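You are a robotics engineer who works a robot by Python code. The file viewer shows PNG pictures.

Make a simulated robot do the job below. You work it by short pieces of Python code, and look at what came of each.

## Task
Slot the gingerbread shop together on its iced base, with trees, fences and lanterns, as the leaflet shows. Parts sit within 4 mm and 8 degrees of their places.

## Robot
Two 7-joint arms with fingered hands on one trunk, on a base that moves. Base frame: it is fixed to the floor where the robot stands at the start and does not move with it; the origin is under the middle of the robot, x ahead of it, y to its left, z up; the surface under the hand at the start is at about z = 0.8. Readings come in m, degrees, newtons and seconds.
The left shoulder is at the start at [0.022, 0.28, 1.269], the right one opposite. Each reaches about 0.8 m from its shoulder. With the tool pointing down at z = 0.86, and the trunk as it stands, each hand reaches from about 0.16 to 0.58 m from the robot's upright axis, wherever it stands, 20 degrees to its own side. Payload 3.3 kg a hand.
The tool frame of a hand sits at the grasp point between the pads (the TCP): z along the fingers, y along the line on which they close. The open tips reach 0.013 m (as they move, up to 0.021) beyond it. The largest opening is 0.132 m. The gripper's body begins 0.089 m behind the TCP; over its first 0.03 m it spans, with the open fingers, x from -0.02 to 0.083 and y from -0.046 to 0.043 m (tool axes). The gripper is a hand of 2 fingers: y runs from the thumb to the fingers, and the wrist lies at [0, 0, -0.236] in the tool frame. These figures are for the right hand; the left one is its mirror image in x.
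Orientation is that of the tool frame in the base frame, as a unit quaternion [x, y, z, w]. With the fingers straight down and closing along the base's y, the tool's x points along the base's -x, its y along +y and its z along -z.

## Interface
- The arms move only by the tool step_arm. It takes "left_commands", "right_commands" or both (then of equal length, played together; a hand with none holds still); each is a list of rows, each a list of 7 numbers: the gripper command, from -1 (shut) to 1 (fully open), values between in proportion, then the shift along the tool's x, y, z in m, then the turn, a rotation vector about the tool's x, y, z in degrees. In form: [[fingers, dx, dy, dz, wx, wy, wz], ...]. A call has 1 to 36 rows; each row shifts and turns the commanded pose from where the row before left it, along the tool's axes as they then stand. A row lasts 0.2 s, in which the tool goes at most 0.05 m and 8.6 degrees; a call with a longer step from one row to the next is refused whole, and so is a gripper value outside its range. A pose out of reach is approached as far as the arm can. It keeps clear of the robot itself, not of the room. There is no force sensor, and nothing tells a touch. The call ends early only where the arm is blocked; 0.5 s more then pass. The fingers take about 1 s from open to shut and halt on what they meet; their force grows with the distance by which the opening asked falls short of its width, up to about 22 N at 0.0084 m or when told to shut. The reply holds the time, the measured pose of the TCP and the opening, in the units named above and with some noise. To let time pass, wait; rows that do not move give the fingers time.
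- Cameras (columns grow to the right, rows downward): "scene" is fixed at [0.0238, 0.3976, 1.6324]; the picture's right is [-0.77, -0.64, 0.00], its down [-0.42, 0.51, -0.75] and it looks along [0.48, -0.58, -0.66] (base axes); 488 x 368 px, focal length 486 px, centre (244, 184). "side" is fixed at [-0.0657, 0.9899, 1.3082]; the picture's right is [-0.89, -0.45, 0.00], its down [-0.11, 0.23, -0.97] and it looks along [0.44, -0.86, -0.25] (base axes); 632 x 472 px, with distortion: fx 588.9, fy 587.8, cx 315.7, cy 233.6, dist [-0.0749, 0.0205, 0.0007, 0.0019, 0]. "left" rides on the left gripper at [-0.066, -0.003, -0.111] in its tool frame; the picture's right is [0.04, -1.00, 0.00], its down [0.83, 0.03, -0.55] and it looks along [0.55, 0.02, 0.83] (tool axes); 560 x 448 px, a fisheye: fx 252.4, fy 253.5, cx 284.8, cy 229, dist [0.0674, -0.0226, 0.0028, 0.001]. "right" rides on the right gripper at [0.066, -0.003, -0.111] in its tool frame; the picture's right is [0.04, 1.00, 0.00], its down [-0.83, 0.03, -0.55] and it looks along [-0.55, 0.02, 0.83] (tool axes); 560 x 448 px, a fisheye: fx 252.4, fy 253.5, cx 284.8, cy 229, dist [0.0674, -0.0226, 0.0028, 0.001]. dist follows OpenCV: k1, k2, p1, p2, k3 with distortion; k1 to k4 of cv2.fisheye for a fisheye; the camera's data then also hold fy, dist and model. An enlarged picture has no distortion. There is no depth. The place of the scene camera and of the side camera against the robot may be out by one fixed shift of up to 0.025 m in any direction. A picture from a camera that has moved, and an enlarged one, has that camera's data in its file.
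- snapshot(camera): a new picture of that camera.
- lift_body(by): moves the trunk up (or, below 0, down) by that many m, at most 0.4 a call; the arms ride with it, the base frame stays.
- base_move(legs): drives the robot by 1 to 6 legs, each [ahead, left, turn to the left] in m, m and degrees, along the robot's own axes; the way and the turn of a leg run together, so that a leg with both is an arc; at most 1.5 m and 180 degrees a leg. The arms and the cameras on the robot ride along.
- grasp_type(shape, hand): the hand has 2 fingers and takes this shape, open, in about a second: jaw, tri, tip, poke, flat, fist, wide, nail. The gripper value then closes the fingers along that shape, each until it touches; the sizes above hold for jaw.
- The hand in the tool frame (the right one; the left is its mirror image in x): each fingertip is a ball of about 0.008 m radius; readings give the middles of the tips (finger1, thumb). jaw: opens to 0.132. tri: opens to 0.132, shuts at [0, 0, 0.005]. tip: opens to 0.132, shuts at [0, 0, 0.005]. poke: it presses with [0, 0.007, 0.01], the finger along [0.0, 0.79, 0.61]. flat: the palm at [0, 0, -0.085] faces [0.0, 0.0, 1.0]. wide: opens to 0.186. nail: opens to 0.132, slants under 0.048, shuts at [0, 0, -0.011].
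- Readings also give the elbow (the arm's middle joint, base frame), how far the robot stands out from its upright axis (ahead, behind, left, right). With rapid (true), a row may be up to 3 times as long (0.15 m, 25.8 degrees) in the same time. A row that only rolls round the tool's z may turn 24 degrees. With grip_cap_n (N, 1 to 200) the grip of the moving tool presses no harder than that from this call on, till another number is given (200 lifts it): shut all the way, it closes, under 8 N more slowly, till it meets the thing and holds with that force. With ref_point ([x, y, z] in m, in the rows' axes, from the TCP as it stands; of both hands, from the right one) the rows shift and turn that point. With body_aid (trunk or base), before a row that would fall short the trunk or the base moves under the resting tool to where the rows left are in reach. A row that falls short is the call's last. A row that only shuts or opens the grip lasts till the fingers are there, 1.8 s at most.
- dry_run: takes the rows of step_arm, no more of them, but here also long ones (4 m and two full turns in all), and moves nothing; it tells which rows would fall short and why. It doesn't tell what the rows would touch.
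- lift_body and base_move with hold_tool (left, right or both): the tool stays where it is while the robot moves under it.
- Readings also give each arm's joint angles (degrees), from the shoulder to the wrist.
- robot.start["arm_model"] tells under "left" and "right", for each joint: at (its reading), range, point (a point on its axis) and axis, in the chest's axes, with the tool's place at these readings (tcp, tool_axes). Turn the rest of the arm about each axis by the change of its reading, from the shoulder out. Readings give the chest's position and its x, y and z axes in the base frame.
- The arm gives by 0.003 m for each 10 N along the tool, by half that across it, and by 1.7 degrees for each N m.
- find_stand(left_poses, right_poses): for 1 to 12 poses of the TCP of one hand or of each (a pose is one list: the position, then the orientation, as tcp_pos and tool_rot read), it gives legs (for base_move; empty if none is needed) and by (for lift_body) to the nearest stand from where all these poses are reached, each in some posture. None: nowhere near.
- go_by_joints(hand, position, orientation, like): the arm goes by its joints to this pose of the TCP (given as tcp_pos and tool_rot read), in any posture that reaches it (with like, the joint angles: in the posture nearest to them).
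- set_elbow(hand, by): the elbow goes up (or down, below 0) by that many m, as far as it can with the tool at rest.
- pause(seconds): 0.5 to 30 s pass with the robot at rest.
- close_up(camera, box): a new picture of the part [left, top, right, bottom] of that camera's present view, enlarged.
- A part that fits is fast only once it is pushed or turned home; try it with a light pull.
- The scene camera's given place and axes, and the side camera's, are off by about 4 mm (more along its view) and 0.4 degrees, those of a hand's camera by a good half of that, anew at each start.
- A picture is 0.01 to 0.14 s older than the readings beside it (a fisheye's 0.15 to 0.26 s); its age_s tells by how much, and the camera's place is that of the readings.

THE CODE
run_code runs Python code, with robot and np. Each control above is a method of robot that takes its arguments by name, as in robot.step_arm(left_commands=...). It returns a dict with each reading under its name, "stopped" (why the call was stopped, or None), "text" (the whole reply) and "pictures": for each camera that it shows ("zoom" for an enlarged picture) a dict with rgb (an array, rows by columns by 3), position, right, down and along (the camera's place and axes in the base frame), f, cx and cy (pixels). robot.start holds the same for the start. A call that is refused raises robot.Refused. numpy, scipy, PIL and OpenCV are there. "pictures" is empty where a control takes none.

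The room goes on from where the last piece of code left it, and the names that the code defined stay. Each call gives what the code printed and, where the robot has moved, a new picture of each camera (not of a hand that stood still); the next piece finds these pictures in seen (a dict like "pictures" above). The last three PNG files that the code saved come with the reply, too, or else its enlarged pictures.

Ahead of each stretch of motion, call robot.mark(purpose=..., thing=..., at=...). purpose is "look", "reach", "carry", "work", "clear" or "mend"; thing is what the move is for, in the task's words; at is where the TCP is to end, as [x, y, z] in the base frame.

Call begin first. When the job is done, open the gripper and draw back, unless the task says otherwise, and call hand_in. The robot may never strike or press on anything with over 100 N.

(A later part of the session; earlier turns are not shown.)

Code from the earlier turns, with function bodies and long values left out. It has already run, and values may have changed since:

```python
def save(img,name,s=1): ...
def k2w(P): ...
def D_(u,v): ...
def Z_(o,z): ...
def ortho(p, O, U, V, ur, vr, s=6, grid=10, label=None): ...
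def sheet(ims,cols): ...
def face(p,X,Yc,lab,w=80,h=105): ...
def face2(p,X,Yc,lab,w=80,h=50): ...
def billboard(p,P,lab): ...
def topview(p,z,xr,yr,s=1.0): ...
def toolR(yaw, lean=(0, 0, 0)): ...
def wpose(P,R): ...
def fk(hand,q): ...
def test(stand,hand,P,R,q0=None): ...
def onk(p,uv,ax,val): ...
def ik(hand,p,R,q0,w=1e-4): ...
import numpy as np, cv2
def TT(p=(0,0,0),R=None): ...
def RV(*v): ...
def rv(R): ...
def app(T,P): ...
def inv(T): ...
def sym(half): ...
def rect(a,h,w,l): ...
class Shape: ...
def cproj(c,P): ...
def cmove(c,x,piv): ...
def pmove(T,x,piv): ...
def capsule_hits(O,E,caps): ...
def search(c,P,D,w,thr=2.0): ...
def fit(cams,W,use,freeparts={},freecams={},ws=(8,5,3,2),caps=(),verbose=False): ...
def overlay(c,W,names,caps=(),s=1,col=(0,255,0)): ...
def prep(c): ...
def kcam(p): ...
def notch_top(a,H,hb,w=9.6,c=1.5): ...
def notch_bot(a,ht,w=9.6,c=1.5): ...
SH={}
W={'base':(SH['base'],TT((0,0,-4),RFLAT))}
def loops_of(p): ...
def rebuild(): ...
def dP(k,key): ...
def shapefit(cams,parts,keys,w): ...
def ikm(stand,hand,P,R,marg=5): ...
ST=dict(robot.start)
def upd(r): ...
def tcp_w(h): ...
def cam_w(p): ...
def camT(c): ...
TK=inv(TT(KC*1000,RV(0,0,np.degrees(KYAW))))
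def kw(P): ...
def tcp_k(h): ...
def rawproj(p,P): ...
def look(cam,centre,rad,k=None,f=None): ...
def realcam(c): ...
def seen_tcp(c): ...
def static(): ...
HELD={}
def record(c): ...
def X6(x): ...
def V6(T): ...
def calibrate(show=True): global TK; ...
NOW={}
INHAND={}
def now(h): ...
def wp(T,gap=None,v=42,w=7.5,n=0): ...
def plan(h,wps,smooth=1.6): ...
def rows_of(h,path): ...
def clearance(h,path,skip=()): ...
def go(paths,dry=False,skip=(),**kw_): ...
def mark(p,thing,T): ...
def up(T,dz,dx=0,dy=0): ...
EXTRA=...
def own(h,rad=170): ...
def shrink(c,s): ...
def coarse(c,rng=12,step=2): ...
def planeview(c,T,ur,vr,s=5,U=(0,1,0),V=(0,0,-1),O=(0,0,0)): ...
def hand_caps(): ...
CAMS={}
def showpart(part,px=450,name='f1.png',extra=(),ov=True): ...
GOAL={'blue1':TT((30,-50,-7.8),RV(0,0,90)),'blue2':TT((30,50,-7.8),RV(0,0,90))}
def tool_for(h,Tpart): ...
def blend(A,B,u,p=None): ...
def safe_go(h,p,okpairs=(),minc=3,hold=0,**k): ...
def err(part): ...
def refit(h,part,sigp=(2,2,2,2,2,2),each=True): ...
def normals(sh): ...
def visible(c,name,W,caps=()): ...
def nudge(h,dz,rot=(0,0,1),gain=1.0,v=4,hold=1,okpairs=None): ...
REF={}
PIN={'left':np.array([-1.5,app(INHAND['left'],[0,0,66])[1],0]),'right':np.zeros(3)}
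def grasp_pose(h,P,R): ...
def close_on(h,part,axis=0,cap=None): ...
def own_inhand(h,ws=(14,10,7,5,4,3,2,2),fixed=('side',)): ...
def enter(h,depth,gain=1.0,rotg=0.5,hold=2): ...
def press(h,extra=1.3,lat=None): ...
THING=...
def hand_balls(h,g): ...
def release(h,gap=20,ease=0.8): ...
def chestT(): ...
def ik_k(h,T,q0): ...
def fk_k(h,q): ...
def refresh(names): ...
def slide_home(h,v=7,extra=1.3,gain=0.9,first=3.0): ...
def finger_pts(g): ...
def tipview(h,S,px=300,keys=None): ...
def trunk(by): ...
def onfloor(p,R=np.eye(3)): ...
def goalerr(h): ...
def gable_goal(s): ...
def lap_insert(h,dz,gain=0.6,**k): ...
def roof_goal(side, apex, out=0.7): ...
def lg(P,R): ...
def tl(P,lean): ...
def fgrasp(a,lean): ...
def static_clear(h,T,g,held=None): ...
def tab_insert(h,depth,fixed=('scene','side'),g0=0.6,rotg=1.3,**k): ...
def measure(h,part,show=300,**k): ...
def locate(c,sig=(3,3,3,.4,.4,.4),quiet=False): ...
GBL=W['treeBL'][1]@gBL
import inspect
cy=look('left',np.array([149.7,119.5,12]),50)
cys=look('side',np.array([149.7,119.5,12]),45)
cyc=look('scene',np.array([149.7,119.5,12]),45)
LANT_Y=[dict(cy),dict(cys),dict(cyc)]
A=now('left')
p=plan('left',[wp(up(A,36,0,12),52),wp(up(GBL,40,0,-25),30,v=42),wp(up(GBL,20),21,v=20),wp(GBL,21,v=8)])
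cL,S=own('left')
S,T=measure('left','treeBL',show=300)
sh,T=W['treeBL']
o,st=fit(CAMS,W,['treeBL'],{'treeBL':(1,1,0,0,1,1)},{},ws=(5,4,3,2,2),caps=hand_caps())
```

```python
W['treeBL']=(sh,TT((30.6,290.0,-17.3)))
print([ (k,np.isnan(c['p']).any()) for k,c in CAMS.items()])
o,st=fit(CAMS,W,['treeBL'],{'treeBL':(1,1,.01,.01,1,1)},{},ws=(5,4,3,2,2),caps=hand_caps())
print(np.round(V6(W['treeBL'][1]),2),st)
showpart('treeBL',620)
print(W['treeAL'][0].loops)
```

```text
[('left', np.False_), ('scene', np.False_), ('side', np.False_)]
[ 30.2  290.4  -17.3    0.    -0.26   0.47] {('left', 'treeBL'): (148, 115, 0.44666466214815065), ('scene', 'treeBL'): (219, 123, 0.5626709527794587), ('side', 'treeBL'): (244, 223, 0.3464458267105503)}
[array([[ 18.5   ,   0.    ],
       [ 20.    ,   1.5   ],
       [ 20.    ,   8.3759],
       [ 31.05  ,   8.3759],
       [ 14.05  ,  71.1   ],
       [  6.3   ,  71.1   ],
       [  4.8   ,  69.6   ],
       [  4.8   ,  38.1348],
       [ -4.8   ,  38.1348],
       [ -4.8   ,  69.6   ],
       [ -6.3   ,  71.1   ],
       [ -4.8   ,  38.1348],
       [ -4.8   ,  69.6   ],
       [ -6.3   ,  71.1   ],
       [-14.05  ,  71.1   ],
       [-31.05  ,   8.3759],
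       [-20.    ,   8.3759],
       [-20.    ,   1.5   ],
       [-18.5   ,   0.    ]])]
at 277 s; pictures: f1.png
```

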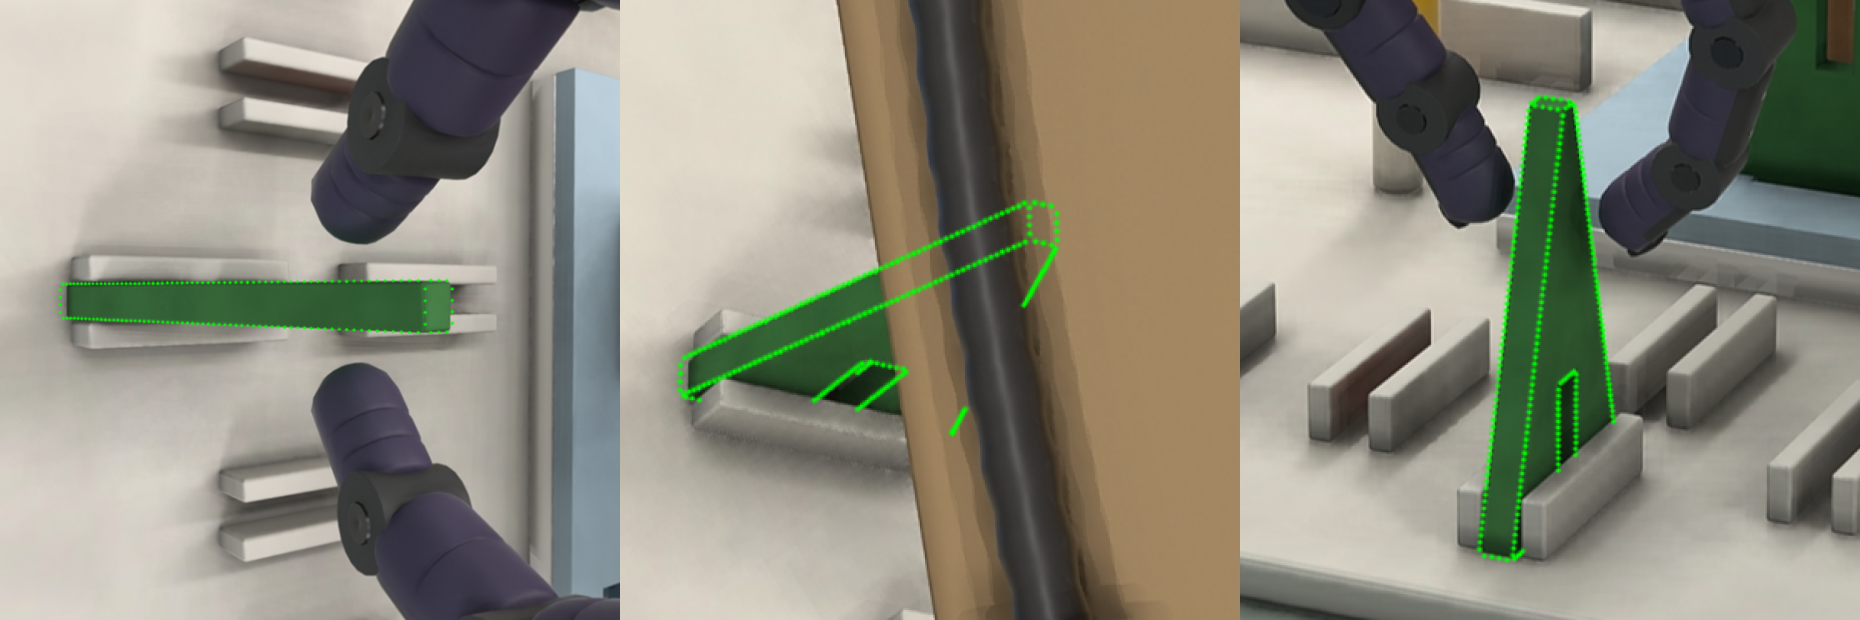

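```python
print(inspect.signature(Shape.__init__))
L=np.array([[6.3,1.3],[29.0,1.3],[2.9,94.45],[-2.9,94.45],[-29.0,1.3],[-6.3,1.3],[-4.8,2.8],[-4.8,31.77],[4.8,31.77],[4.8,2.8]])
shB=Shape([L],7.95)
for n in ('treeBL','treeBR'): W[n]=(shB,W[n][1])
SH['treeB']=shB if 'treeB' in SH else SH.get('treeB')
o,st=fit(CAMS,W,['treeBL'],{'treeBL':(1,1,1,1,1,1)},{},ws=(5,4,3,2,2),caps=hand_caps())
print(np.round(V6(W['treeBL'][1]),2),st)
print('left pinch in part',np.round(app(inv(W['treeBL'][1]),app(now('left'),PIN['left']+np.array([0,0,5]))),2))
cR,S=own('right'); NOW['right']=S
S,T=measure('right','treeBR',show=500)
print(np.round(V6(T),2),'right pinch in part',np.round(app(inv(T),app(S,PIN['right']+np.array([0,0,5]))),2))
```

```text
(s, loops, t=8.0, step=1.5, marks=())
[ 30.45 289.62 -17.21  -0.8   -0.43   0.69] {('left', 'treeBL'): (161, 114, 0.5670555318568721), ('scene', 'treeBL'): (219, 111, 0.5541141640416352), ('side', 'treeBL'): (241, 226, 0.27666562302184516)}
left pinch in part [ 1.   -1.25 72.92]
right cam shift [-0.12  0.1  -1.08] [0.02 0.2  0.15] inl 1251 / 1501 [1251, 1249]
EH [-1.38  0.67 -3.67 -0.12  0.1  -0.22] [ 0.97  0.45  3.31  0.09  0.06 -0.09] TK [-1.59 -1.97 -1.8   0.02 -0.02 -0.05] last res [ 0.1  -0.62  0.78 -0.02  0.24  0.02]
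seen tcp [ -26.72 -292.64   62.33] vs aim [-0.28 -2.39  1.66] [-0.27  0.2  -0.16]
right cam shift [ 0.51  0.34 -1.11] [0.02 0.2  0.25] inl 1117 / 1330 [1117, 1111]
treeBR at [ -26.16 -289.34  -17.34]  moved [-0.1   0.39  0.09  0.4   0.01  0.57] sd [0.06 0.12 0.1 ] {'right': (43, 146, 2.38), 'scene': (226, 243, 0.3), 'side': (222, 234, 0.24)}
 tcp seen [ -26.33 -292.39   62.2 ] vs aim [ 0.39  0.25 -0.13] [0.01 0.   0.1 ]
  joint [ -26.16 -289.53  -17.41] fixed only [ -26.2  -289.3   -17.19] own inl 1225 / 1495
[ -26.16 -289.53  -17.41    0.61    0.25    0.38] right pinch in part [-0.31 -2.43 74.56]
at 277 s; pictures: f1.png
```

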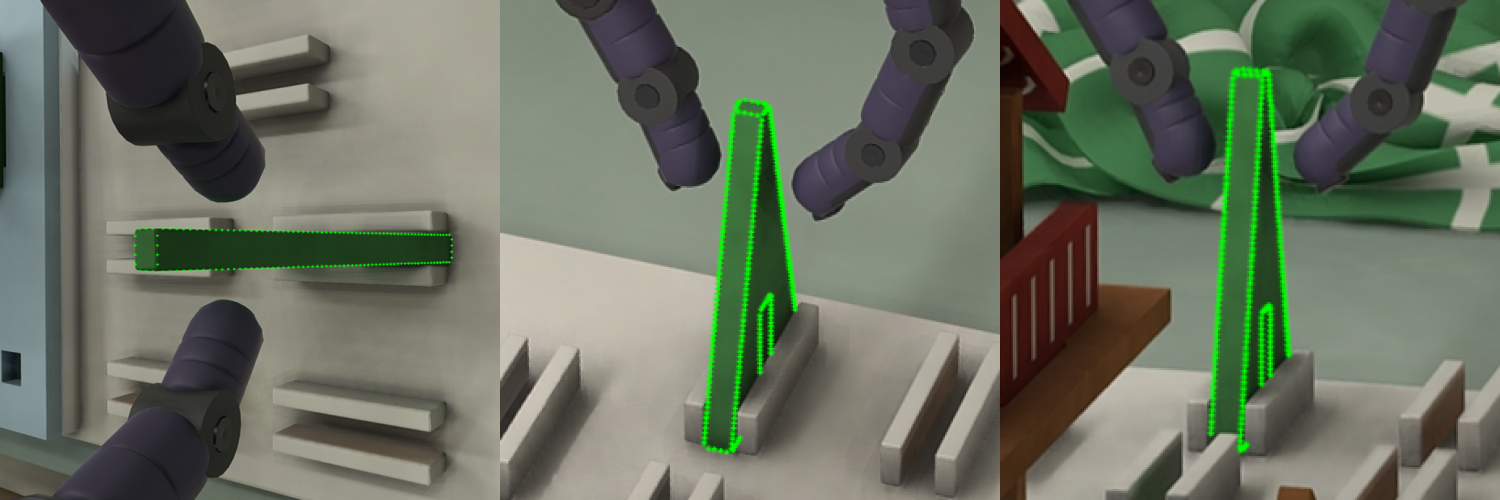

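```python
PP={}; AA={}
for h,part in (('left','treeBL'),('right','treeBR')):
    S=now(h); T=W[part][1]; pl=app(inv(T),app(S,PIN[h]+np.array([0,0,5]))); d=T[:3,:3]@(np.array([0,0,78.5])-pl)
    A=up(S,d[2],d[0],d[1]); AA[h]=A; PP[h]=[(blend(S,A,0.6,0.6) if False else up(S,d[2]*.6,d[0]*.6,d[1]*.6),19),(A,16),(A,14),(A,0)]
    print(h,np.round(d,2))
mark('reach','upper tree halves',AA['right'])
r=go(PP)
for h,part in (('left','treeBL'),('right','treeBR')):
    HELD[h]=part; INHAND[h]=inv(AA[h])@W[part][1]; REF[part]=np.array([0,0,31.])
for h,part in (('left','treeBL'),('right','treeBR')):
    S,T=measure(h,part,show=300); print(np.round(V6(T),2),'pinch in part',np.round(app(inv(T),app(S,PIN[h]+np.array([0,0,5]))),2))
```

```text
left [-1.06  1.31  5.56]
right [0.31 2.39 3.96]
left off aim (kit) [ 1.  -0.4  0.9] [ 0.19  0.17 -0.01] gap 0.0036 q [108.6, 23.4, -125.7, 106.3, -48.6, 9.3, -8.7] chest z 1.2304
right off aim (kit) [0.4 1.2 0.6] [ 0.19 -0.1  -0.08] gap 0.009 q [109.6, 70.3, -122.4, 107.8, -68.2, 9.4, -53.2] chest z 1.2304
left cam shift [-0.72  0.26 -1.91] [-0.06 -0.15  0.14] inl 800 / 968 [800, 800]
treeBL at [ 31.08 289.91 -16.1 ]  moved [-0.43 -0.17  1.26  0.1  -1.64 -0.16] sd [0.07 0.13 0.13] {'left': (65, 126, 0.94), 'scene': (122, 203, 0.42), 'side': (197, 211, 0.27)}
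 tcp seen [ 28.5  290.5   66.27] vs aim [-0.34  0.4  -0.19] [-0.02 -0.02  0.07]
  joint [ 31.11 289.84 -16.09] fixed only [ 31.1  289.96 -16.08] own inl 853 / 1091
[ 31.11 289.84 -16.09  -0.78  -2.13   0.53] pinch in part [ 1.25  0.33 77.31]
right cam shift [1.73 0.68 0.54] [-0.03  0.2   0.15] inl 1207 / 1400 [1207, 1203]
treeBR at [ -25.77 -289.3   -16.77]  moved [ 0.08 -0.19  0.78  0.14  0.56 -0.28] sd [0.06 0.12 0.1 ] {'right': (59, 146, 1.23), 'scene': (205, 215, 0.25), 'side': (206, 213, 0.28)}
 tcp seen [ -25.55 -289.95   66.04] vs aim [ 0.83  0.3  -0.14] [-0.    0.04  0.1 ]
  joint [ -25.72 -289.55  -16.86] fixed only [ -25.75 -289.31  -16.7 ] own inl 1303 / 1574
[ -25.72 -289.55  -16.86    0.7     0.89    0.23] pinch in part [-0.92  0.12 77.88]
at 279 s; pictures: scene, right, left, side, f1.png
```

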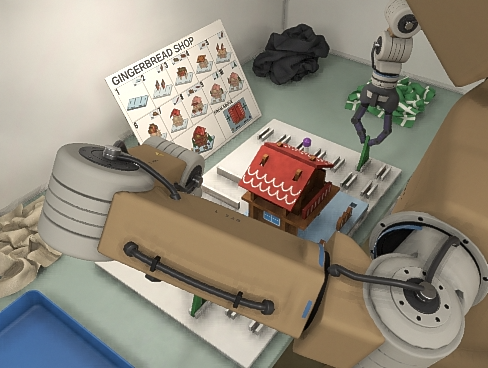

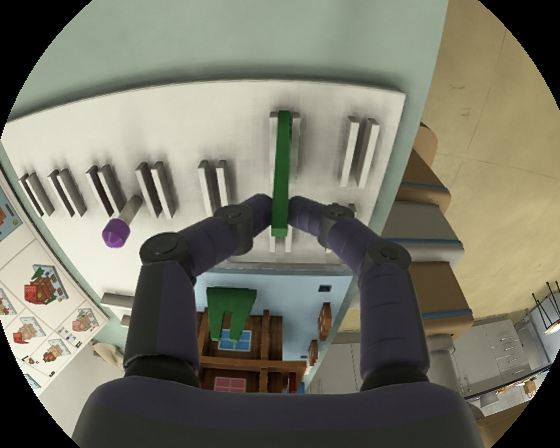

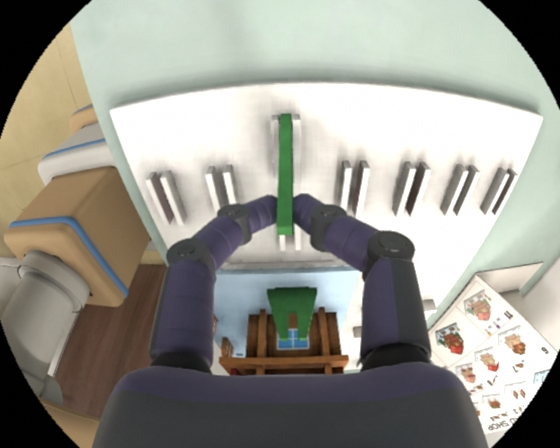

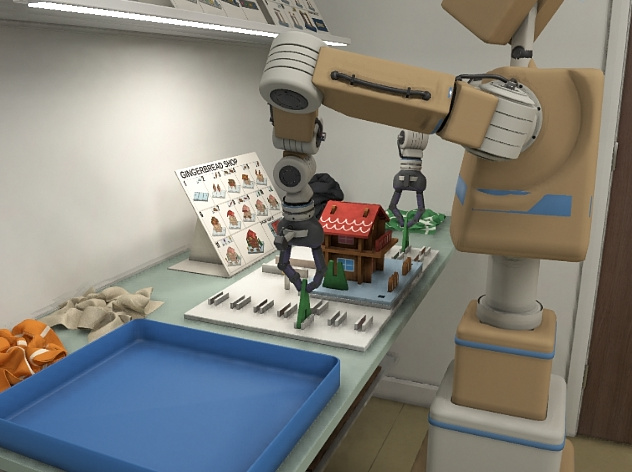

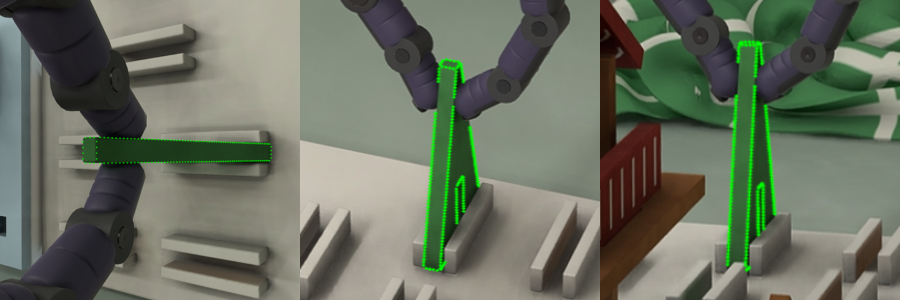

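```python
cR=CAMS['right']
cp=look('right',np.array([115,-233,12]),50); LANT_P=[dict(cp)]; LANT_P[0]['corr']=(cR['p'].copy(),cR['R'].copy(),cR['V'].copy())
cps=look('scene',np.array([115,-233,12]),45); LANT_P.append(dict(cps))
refresh(['treeAR'])
for a,b in (('treeAL','treeBL'),('treeAR','treeBR')):
    Ta=W[a][1]; c=app(Ta,[0,0,45]); GOAL[b]=TT((c[0],c[1],-1.2)); print(b,np.round(c,2),np.round(V6(Ta),2))
PP={}
for h,part,sg in (('left','treeBL',1),('right','treeBR',-1)):
    A=now(h); Hh=tool_for(h,up(GOAL[part],69))
    mid=blend(up(A,50),up(Hh,8),0.45,0.45) if False else None
    p=plan(h,[wp(up(A,22),v=11),wp(up(A,50,0,-sg*8),v=24),wp(up(Hh,6,0,sg*45),v=36),wp(Hh,v=14)])
    PP[h]=p; print(h,len(p),np.round(V6(Hh),1),clearance(h,p))
n=max(len(p) for p in PP.values())+2
for h in PP: PP[h]=PP[h]+[PP[h][-1]]*(n-len(PP[h]))
print(robot.dry_run(left_commands=rows_of('left',PP['left']),right_commands=rows_of('right',PP['right']))['text'])
save(cp['rgb'],'f1.png',0.5) if False else save(cp['rgb'][::2,::2],'f1.png')
```

```text
treeAR moved [-0.02 -0.16  0.06 -0.5  -0.17 -0.23] vs goal [-0.25  0.14  0.41] [-0.52  0.31 -0.25] [216]
treeBL [ 30.24 117.59  37.66] [ 30.14 117.48  -7.34  -0.2   -0.01 -89.94]
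treeBR [  29.99 -117.46   37.21] [  29.75 -117.86   -7.79   -0.17    0.65   89.75]
left 12 [  30.7  117.2  150.3  121.1 -122.2    7.5] {('part', 'h_treeBL'): (-5.5, 0), ('part', 'board'): (3.9, 0), ('part', 'treeAL'): (6.8, 11)}
right 12 [  28.4 -117.1  150.8 -121.6  122.8    9.3] {('part', 'h_treeBR'): (-5.5, 0), ('part', 'board'): (3.4, 0), ('part', 'treeAR'): (7.1, 11)}
every row is in reach
left fingertips at the last pose, as now bent (base frame): [[0.441, -0.141, 0.975], [0.459, -0.14, 0.976]]
right fingertips at the last pose, as now bent (base frame): [[0.453, -0.372, 0.976], [0.471, -0.371, 0.976]]
at 279 s; pictures: scene, side, f1.png
```

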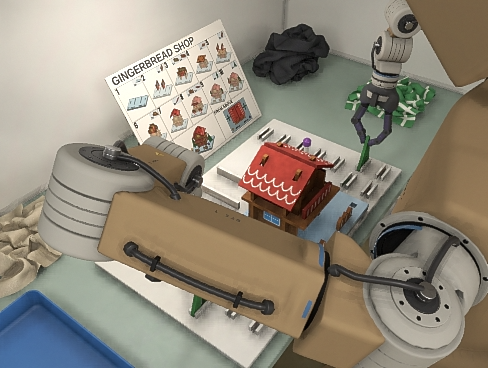

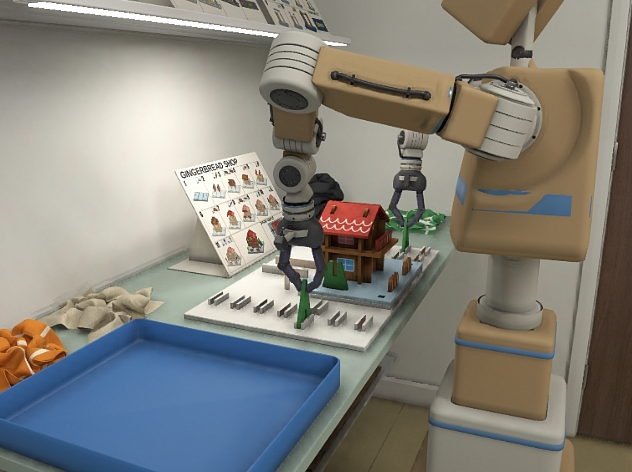

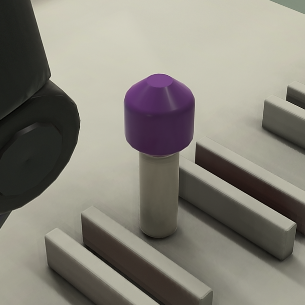

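```python
mark('carry','upper tree halves',PP['right'][-1][0])
r=go(PP)
import shutil
for h,part,kw in (('left','treeBL',{}),('right','treeBR',{})):
    W[part]=(W[part][0],tcp_k(h)@INHAND[h])
for h,part,kw in (('left','treeBL',{}),('right','treeBR',{})):
    S,T=measure(h,part,show=380,**kw); print(np.round(V6(T),2),'pinch in part',np.round(app(inv(T),app(S,PIN[h]+np.array([0,0,5]))),2),'goalerr',np.round(goalerr(h),2))
    if h=='left': shutil.copy('f1.png','f2.png')
```

```text
left off aim (kit) [ 0.2 -0.3  0.8] [-0.29  0.2  -0.03] gap 0.0036 q [114.8, -6.0, -114.4, 82.9, -55.3, 28.4, 3.9] chest z 1.2304
right off aim (kit) [-1.1  1.4 -0.3] [-0.06 -0.4   0.07] gap 0.009 q [113.3, 41.2, -110.0, 111.9, -70.0, 15.6, -18.4] chest z 1.2304
Traceback (most recent call last):
  File "code110", line 7, in <module>
    S,T=measure(h,part,show=380,**kw); print(np.round(V6(T),2),'pinch in part',np.round(app(inv(T),app(S,PIN[h]+np.array([0,0,5]))),2),'goalerr',np.round(goalerr(h),2))
        ~~~~~~~^^^^^^^^^^^^^^^^^^^^^^
  File "code89", line 4, in measure
    S,T=_m(h,part,show=60,**k); c=CAMS[h]; caps=hand_caps(); keep=HELD.get(h)
        ~~^^^^^^^^^^^^^^^^^^^^
  File "code53", line 5, in measure
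    c=look(h,app(tcp_k(h),[0,0,45]),ownrad,f=800 if ownrad<200 else 620); cams[h]=c
TypeError: 'dict' object is not callable
at 282 s; pictures: scene, right, left, side
```

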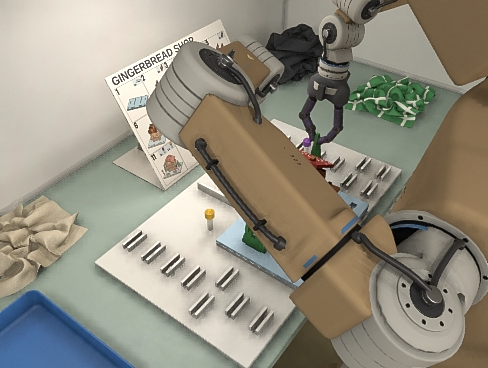

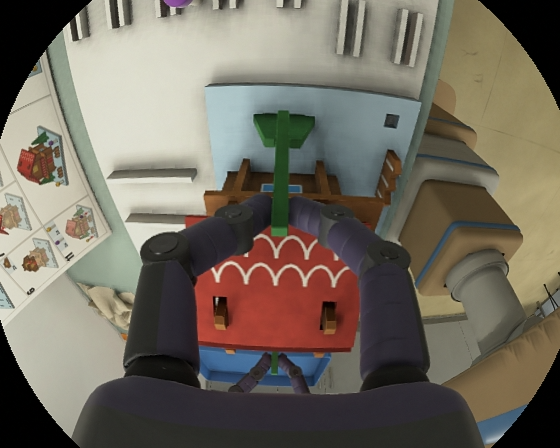

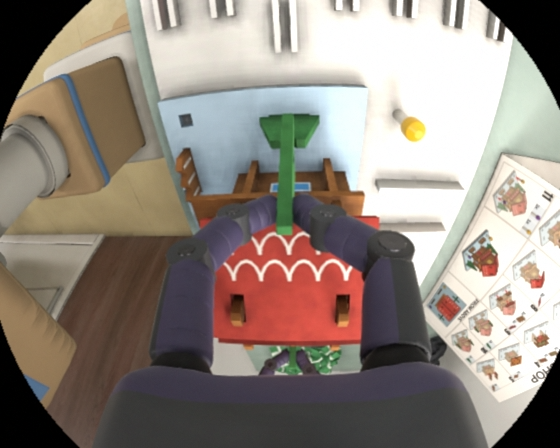

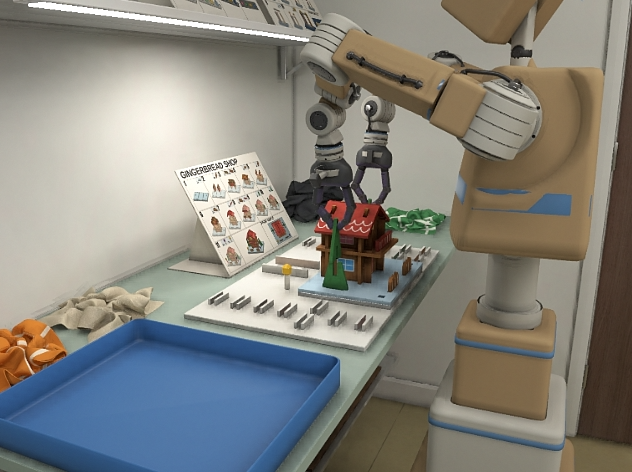

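```python
import dis,types
users=[(n_,v) for n_,v in list(globals().items()) if isinstance(v,types.FunctionType) and 'kw' in v.__code__.co_names]
print([n_ for n_,v in users])
ins=list(dis.get_instructions(look))
for i,x in enumerate(ins):
    if x.argval=='kw': print([(y.opname,y.argval) for y in ins[max(0,i-3):i+22]])
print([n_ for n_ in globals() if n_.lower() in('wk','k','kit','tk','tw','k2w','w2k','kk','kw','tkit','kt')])
for n_ in ('wk',):
    if n_ in globals(): print([(y.opname,y.argval) for y in dis.get_instructions(globals()[n_])])
print([(y.opname,y.argval) for y in dis.get_instructions(mark)])
```

```text
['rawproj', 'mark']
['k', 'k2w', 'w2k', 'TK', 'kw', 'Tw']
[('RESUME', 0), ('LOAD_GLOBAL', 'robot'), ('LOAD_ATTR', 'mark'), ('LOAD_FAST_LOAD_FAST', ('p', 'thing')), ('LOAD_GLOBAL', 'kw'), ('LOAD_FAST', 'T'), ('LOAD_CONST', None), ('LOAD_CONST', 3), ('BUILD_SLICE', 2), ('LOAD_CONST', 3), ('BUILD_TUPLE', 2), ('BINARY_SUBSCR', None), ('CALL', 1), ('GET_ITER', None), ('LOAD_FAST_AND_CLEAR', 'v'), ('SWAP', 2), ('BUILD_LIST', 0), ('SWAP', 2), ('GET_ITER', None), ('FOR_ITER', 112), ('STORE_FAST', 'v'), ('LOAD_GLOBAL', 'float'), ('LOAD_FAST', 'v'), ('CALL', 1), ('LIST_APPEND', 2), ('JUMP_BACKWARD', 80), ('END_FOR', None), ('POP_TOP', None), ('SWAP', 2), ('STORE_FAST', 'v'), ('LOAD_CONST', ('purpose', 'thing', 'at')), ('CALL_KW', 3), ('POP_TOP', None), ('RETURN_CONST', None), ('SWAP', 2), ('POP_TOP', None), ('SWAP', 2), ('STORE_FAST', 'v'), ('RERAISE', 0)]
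at 282 s; pictures: none, as the robot has not moved
```

```python
def show(fn): print(fn.__name__, ' '.join(str(y.argval) if y.opname not in('BINARY_OP',) else y.argrepr for y in dis.get_instructions(fn) if y.argval is not None or y.opname=='BINARY_OP'))
for n_ in ('rawproj','k2w','w2k','tcp_k'):
    v=globals()[n_]
    if isinstance(v,types.FunctionType): show(v)
    else: print(n_,v)
print(TK)
# any other helper overwritten by data?
import builtins
for n_,v in list(globals().items()):
    if isinstance(v,types.FunctionType):
        ins=list(dis.get_instructions(v))
        for x in ins:
            if x.opname=='LOAD_GLOBAL' and 'NULL' in x.argrepr and x.argval in globals() and not callable(globals()[x.argval]): print(n_,'calls',x.argval)
```

```text
rawproj 0 kw P 1 p position - Rof p 1 T @ d p get model 1 fisheye == 462 np hypot d 2 0 2 d 2 1 2 2 r np arctan2 ('r', 'd') 2 2 2 2 ('th', 'p') dist ('k', 'th') 1 k 0 th 2 ** * + k 1 th 4 ** * + k 2 th 6 ** * + k 3 th 8 ** * + * td d 2 2 2 2 r 2 2 / td 2 2 * p f * p cx p cy 2 + th 2 d 2 2 2 2 d 2 2 2 2 / p f * p cx p cy 2 + np zeros len d 1 1 2
k2w 0 np asarray P float 2 1000 / Rot from_euler z KYAW 2 as_matrix 0 T @ KC +
w2k 0 np asarray P float 2 KC - Rot from_euler z KYAW 2 as_matrix 0 @ 1000 *
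tcp_k 0 TK tcp_w h 1 @
[[   0.9978    0.0661   -0.0003 -408.4655]
 [  -0.0661    0.9978   -0.0002  286.1793]
 [   0.0003    0.0002    1.     -828.5598]
 [   0.        0.        0.        1.    ]]
rawproj calls kw
mark calls kw
at 282 s; pictures: none, as the robot has not moved
```

```python
def kw(P): return app(inv(TK),np.asarray(P,float))/1000
print(kw([0,0,0]),k2w([0,0,0]),kw(tcp_k('left')[:3,3]),ST['left_tcp_pos'])
def meas2(h,part,**q):
    S,T=measure(h,part,show=380,**q); print(np.round(V6(T),2),'pinch in part',np.round(app(inv(T),app(S,PIN[h]+np.array([0,0,5]))),2),'goalerr',np.round(goalerr(h),2)); return S,T
meas2('left','treeBL'); shutil.copy('f1.png','f2.png')
meas2('right','treeBR')
```

```text
[ 0.4268 -0.2584  0.8285] [ 0.4253 -0.2604  0.8265] [ 0.4499 -0.1397  0.9796] [0.4499, -0.1397, 0.9796]
left cam shift [ 1.24 -0.17  0.46] [-0.09  0.08  0.  ] inl 1286 / 1585 [1286, 1284]
treeBL at [ 31.1  117.89  67.61]  moved [ 0.3  -0.11 -1.71  1.46 -0.51 -0.09] sd [0.07 0.16 0.1 ] {'left': (124, 153, 0.5), 'scene': (61, 242, 0.81), 'side': (228, 244, 0.28)}
 tcp seen [ 30.98 116.82 151.82] vs aim [ 0.32 -0.42  1.51] [-0.27  0.13 -0.1 ]
 error to goal: origin [ 0.86  0.3  68.81] rot [ 1.19 -0.38 -0.2 ]
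  joint [ 31.15 117.74  67.53] fixed only [ 31.3  117.29  67.33] own inl 1399 / 1716
 error to goal: origin [ 0.91  0.16 68.73] rot [ 1.13 -0.38 -0.22]
[ 31.15 117.74  67.53   1.13  -0.38  -0.22] pinch in part [ 1.27  1.31 79.02] goalerr [ 0.7  -0.45 68.73]
right cam shift [-0.55  0.13  0.3 ] [-0.07  0.02  0.02] inl 1194 / 1602 [1186, 1188, 1189, 1159, 1190, 1186, 1194]
treeBR at [  29.35 -117.1    67.53]  moved [ 0.08  0.14 -0.56 -0.22 -0.24  0.67] sd [0.1  0.14 0.1 ] {'right': (138, 146, 0.27), 'scene': (98, 115, 0.32), 'side': (32, 34, 0.33)}
 tcp seen [  26.95 -116.52  151.04] vs aim [-1.47  0.63  0.27] [-0.17 -0.38  0.19]
 error to goal: origin [-0.64  0.36 68.73] rot [-0.38 -0.62  0.86]
  joint [  29.35 -117.1    67.51] fixed only [  29.78 -118.07   67.44] own inl 1273 / 1745
 error to goal: origin [-0.64  0.36 68.71] rot [-0.37 -0.62  0.87]
[  29.35 -117.1    67.51   -0.37   -0.62    0.87] pinch in part [-0.87 -0.08 78.37] goalerr [-0.97  0.55 68.71]
at 282 s; pictures: f2.png, f1.png
```

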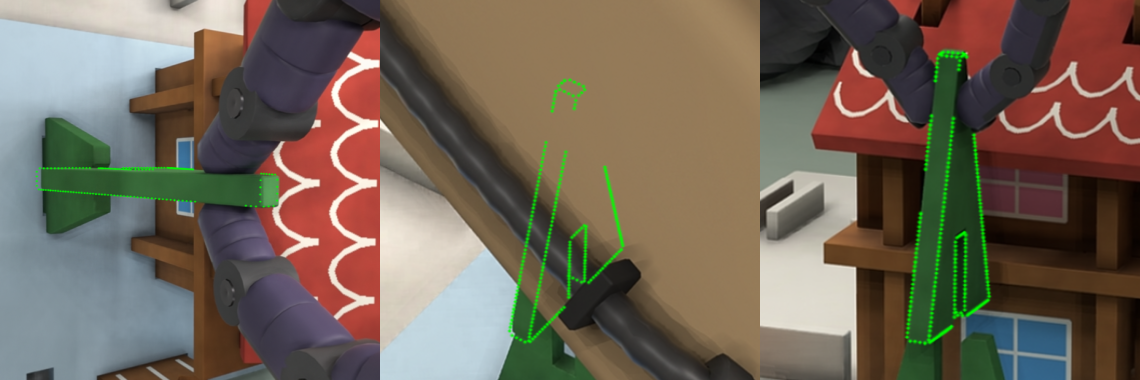

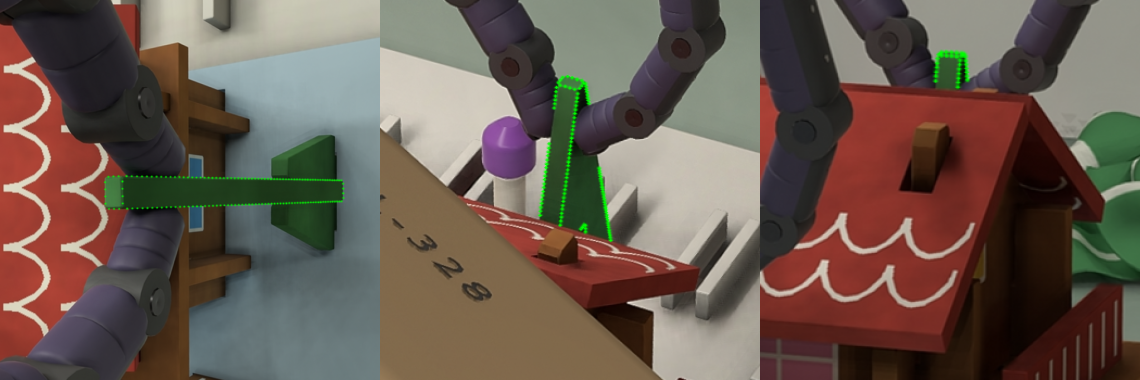

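```python
def nudge_pose(h,dz,rot=(1,1,1),gain=0.7):
    part=HELD[h]; T=W[part][1]; Gp=up(GOAL[part],dz); e=rv(Gp[:3,:3]@T[:3,:3].T)*np.array(rot)*gain
    ref=REF.get(part,np.zeros(3)); a=app(T,ref); b=app(Gp,ref); b[:2]=a[:2]+(b-a)[:2]*gain
    return TT(b,RV(e))@TT(-a)@now(h)
def both(PP,hold=2):
    n=max(len(p) for p in PP.values())+hold
    return go({h:p+[p[-1]]*(n-len(p)) for h,p in PP.items()})
for p_ in ('treeBL','treeBR'): REF[p_]=np.array([0,0,16.])
PP={h:plan(h,[wp(nudge_pose(h,36),v=10)],smooth=0.8) for h in ('left','right')}
mark('carry','upper tree halves',PP['right'][-1][0])
r=both(PP)
for h,part in (('left','treeBL'),('right','treeBR')): W[part]=(W[part][0],tcp_k(h)@INHAND[h])
meas2('left','treeBL',fixed=('side',)); shutil.copy('f1.png','f2.png'); refresh(['treeAL'])
meas2('right','treeBR',fixed=('scene',)); refresh(['treeAR'])
```

```text
left off aim (kit) [ 0.6  0.6 -0.6] [ 0.05 -0.07  0.45] gap 0.0034 q [110.3, -5.8, -116.0, 83.0, -53.3, 24.3, 3.7] chest z 1.2304
right off aim (kit) [ 1.3  1.2 -0.3] [-0.04 -0.02  0.2 ] gap 0.009 q [108.4, 41.0, -111.3, 110.6, -67.2, 11.3, -19.4] chest z 1.2304
left cam shift [ 0.41  0.66 -0.41] [-0.1   0.02 -0.11] inl 828 / 1123 [828, 828, 827, 822, 828, 828, 826]
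treeBL at [ 31.08 117.3   35.71]  moved [-0.04 -0.07  0.9  -0.82  0.1  -0.05] sd [0.06 0.18 0.12] {'left': (126, 142, 0.21), 'side': (182, 203, 0.31)}
 tcp seen [ 31.38 118.24 119.06] vs aim [0.55 0.36 0.01] [ 0.04 -0.1   0.35]
 error to goal: origin [ 0.84 -0.28 36.91] rot [-0.44 -0.11  0.23]
  joint [ 31.16 116.94  35.69] fixed only [ 31.1  117.48  35.72] own inl 899 / 1261
 error to goal: origin [ 0.92 -0.65 36.89] rot [-0.65 -0.1   0.2 ]
[ 31.16 116.94  35.69  -0.65  -0.1    0.2 ] pinch in part [ 1.28  1.08 78.16] goalerr [ 0.89 -0.47 36.89]
  treeAL moved [-0.07 -0.05  0.07  0.17 -0.14  0.02] vs goal [ 0.16 -0.47  0.63] [ 0.03 -0.02  0.08] [131, 207]
right cam shift [1.27 0.55 1.91] [-0.12  0.08  0.07] inl 886 / 1147 [886, 885]
treeBR at [  30.07 -116.59   34.24]  moved [-0.11 -0.29  0.38  0.15 -0.04  0.31] sd [0.2  0.14 0.12] {'right': (134, 143, 0.25), 'scene': (32, 41, 0.27)}
 tcp seen [  28.27 -115.94  117.32] vs aim [ 0.24  1.16 -0.94] [-0.17 -0.07  0.15]
 error to goal: origin [ 0.08  0.87 35.44] rot [-0.12 -0.3   0.73]
  joint [  30.06 -116.6    34.21] fixed only [  30.17 -116.59   34.18] own inl 1004 / 1293
 error to goal: origin [ 0.07  0.86 35.41] rot [-0.11 -0.29  0.72]
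[  30.06 -116.6    34.21   -0.11   -0.29    0.72] pinch in part [-0.75  0.3  77.97] goalerr [-0.01  0.89 35.41]
  treeAR moved [-0.03 -0.08 -0.02  0.26 -0.28 -0.02] vs goal [-0.11  0.22  0.39] [-0.25  0.02 -0.28] [156]
at 284 s; pictures: scene, right, left, side, f2.png, f1.png
```

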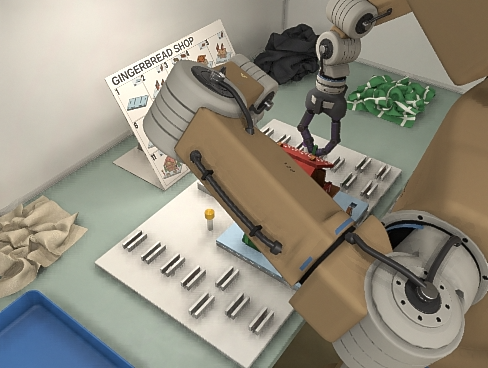

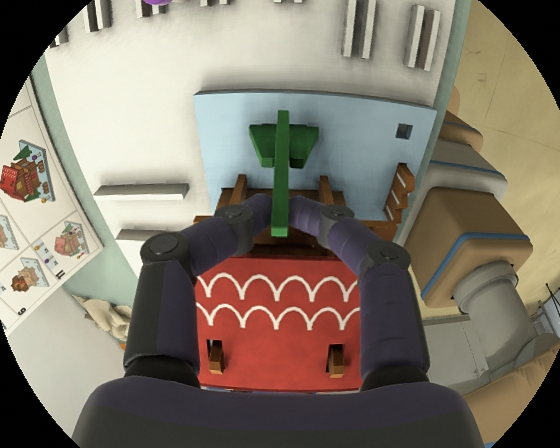

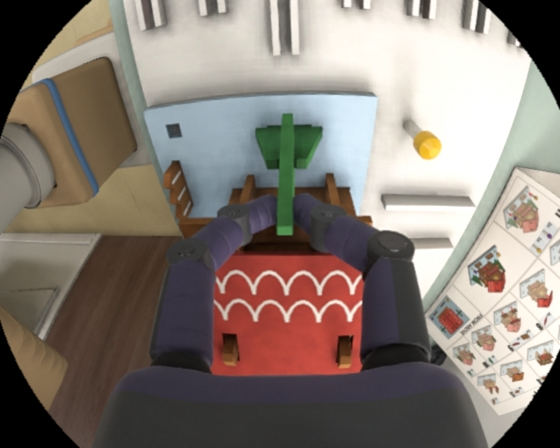

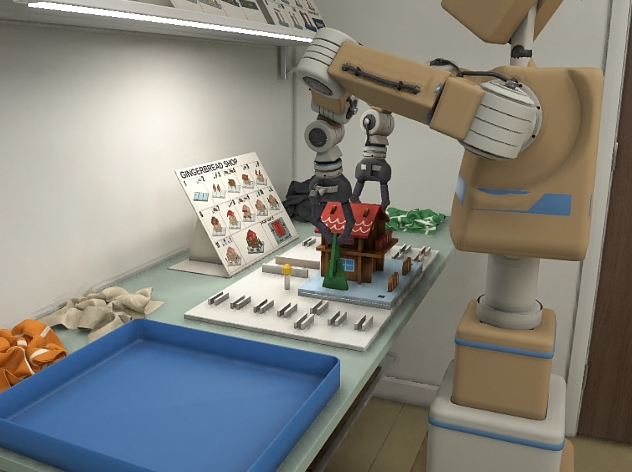

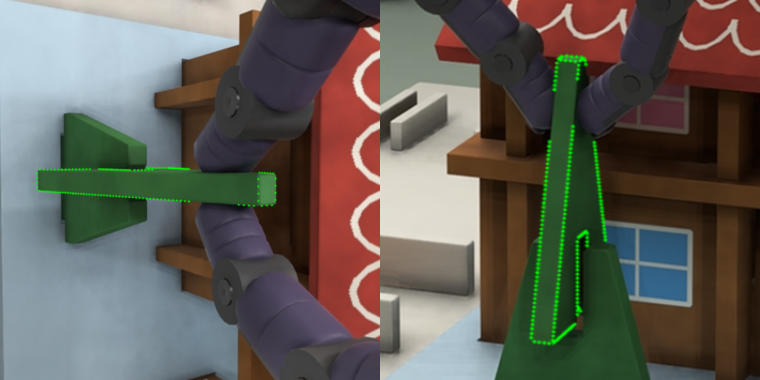

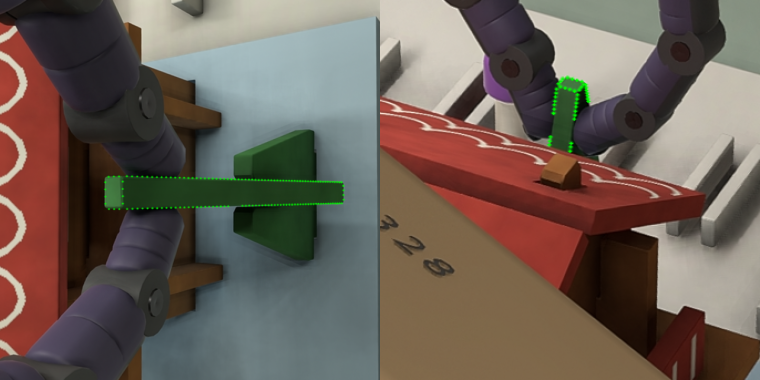

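```python
def slide_path(h,v=7,extra=1.2,gain=0.75,first=3.0):
    part=HELD[h]; e=-goalerr(h)
    A=up(now(h),-first,e[0]*gain,e[1]*gain); B=up(now(h),e[2]-extra,e[0]*gain,e[1]*gain)
    return plan(h,[wp(A,v=3,n=1),wp(up(A,-4),v=3),wp(up(B,4),v=v),wp(B,v=3)],smooth=0.8)
PP={h:slide_path(h) for h in ('left','right')}
mark('work','upper tree halves',PP['right'][-1][0])
r=both(PP)
for h,part in (('left','treeBL'),('right','treeBR')): W[part]=(W[part][0],tcp_k(h)@INHAND[h])
meas2('left','treeBL',fixed=('side',)); shutil.copy('f1.png','f2.png'); refresh(['treeAL'])
meas2('right','treeBR',fixed=()); refresh(['treeAR'])
```

```text
left off aim (kit) [-1.1 -0.3  1.8] [-0.06 -0.08  0.17] gap 0.0033 q [105.5, -6.7, -118.3, 81.3, -51.4, 20.7, 2.5] chest z 1.2311
right off aim (kit) [ 0.4 -0.8  2.7] [ 0.17 -0.17 -0.14] gap 0.0091 q [103.4, 40.7, -112.8, 108.8, -64.2, 6.9, -21.5] chest z 1.2311
left cam shift [ 0.49 -0.26 -0.42] [-0.13 -0.11 -0.16] inl 545 / 861 [537, 545, 537, 541, 535, 542, 545]
treeBL at [ 29.52 117.48   0.82]  moved [-0.27  0.56  1.2  -0.04  0.73 -0.36] sd [0.06 0.16 0.14] {'left': (143, 146, 0.19), 'side': (169, 177, 0.38)}
 tcp seen [ 30.64 118.51  82.98] vs aim [-0.19 -0.15  2.01] [-0.13 -0.08  0.02]
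 error to goal: origin [-0.72 -0.11  2.02] rot [-0.82  0.55 -0.15]
  joint [ 29.54 117.45   0.78] fixed only [ 29.71 117.77   0.72] own inl 686 / 1017
 error to goal: origin [-0.7  -0.13  1.98] rot [-0.83  0.58 -0.11]
[ 29.54 117.45   0.78  -0.83   0.58  -0.11] pinch in part [ 1.18  0.55 76.99] goalerr [-0.54  0.1   1.98]
  treeAL moved [-0.01 -0.16 -0.01  0.5   0.02 -0.05] vs goal [ 0.14 -0.32  0.63] [ 0.53 -0.    0.03] [81, 202]
right cam shift [-0.3   0.97 -0.24] [-0.12  0.15  0.08] inl 645 / 871 [637, 636, 638, 371, 635, 633, 645]
treeBR at [  29.5  -116.76    0.71]  moved [-0.14  0.08  0.76  0.66  0.42 -0.42] sd [0.42 0.67 1.12] {'right': (136, 141, 0.17)}
 tcp seen [  28.16 -116.79   82.99] vs aim [-0.11 -0.16  2.34] [ 0.02 -0.02  0.06]
 error to goal: origin [-0.49  0.7   1.91] rot [0.57 0.11 0.36]
[  29.5  -116.76    0.71    0.57    0.11    0.36] pinch in part [-0.83  0.55 77.2 ] goalerr [-0.46  0.54  1.91]
  treeAR moved [ 0.   -0.08  0.15  0.07  0.07 -0.09] vs goal [-0.14  0.19  0.54] [-0.18  0.09 -0.36] [78]
at 286 s; pictures: scene, right, left, side, f2.png, f1.png
```

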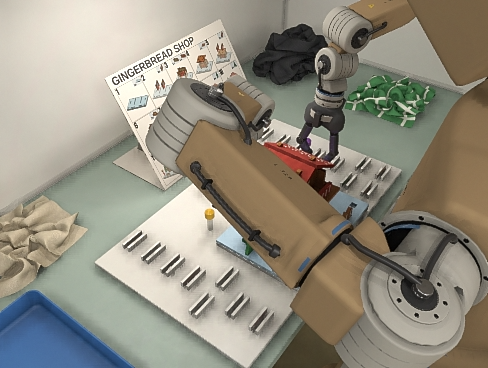

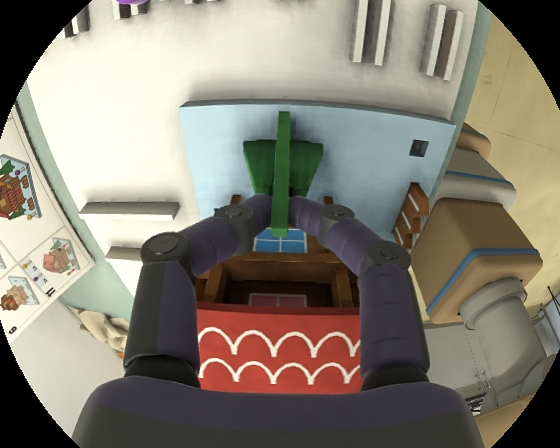

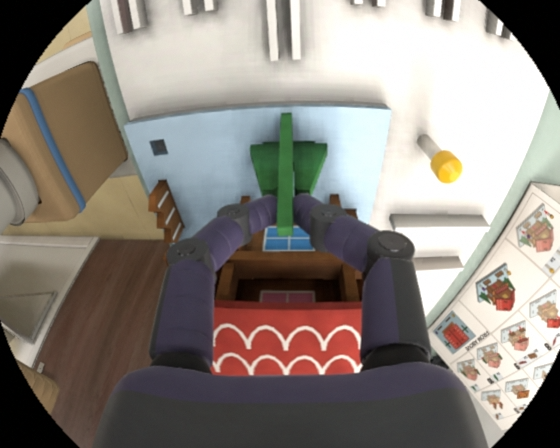

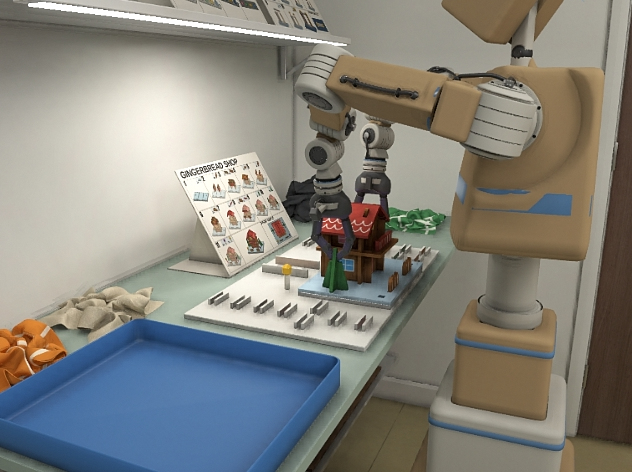

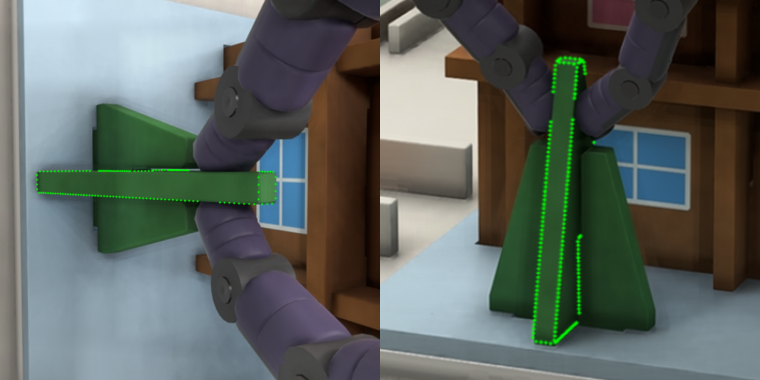

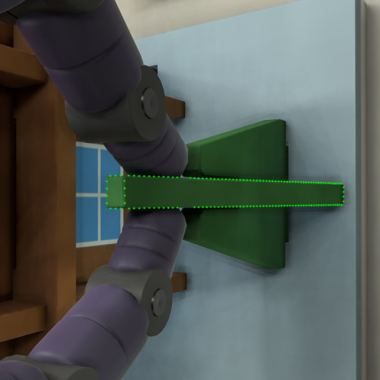

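```python
c1=look('side',np.array([30,118,40]),60)
print(c1['rgb'].shape)
save(c1['rgb'],'f1.png',2)
```

```text
(320, 320, 3)
at 286 s; pictures: f1.png
```

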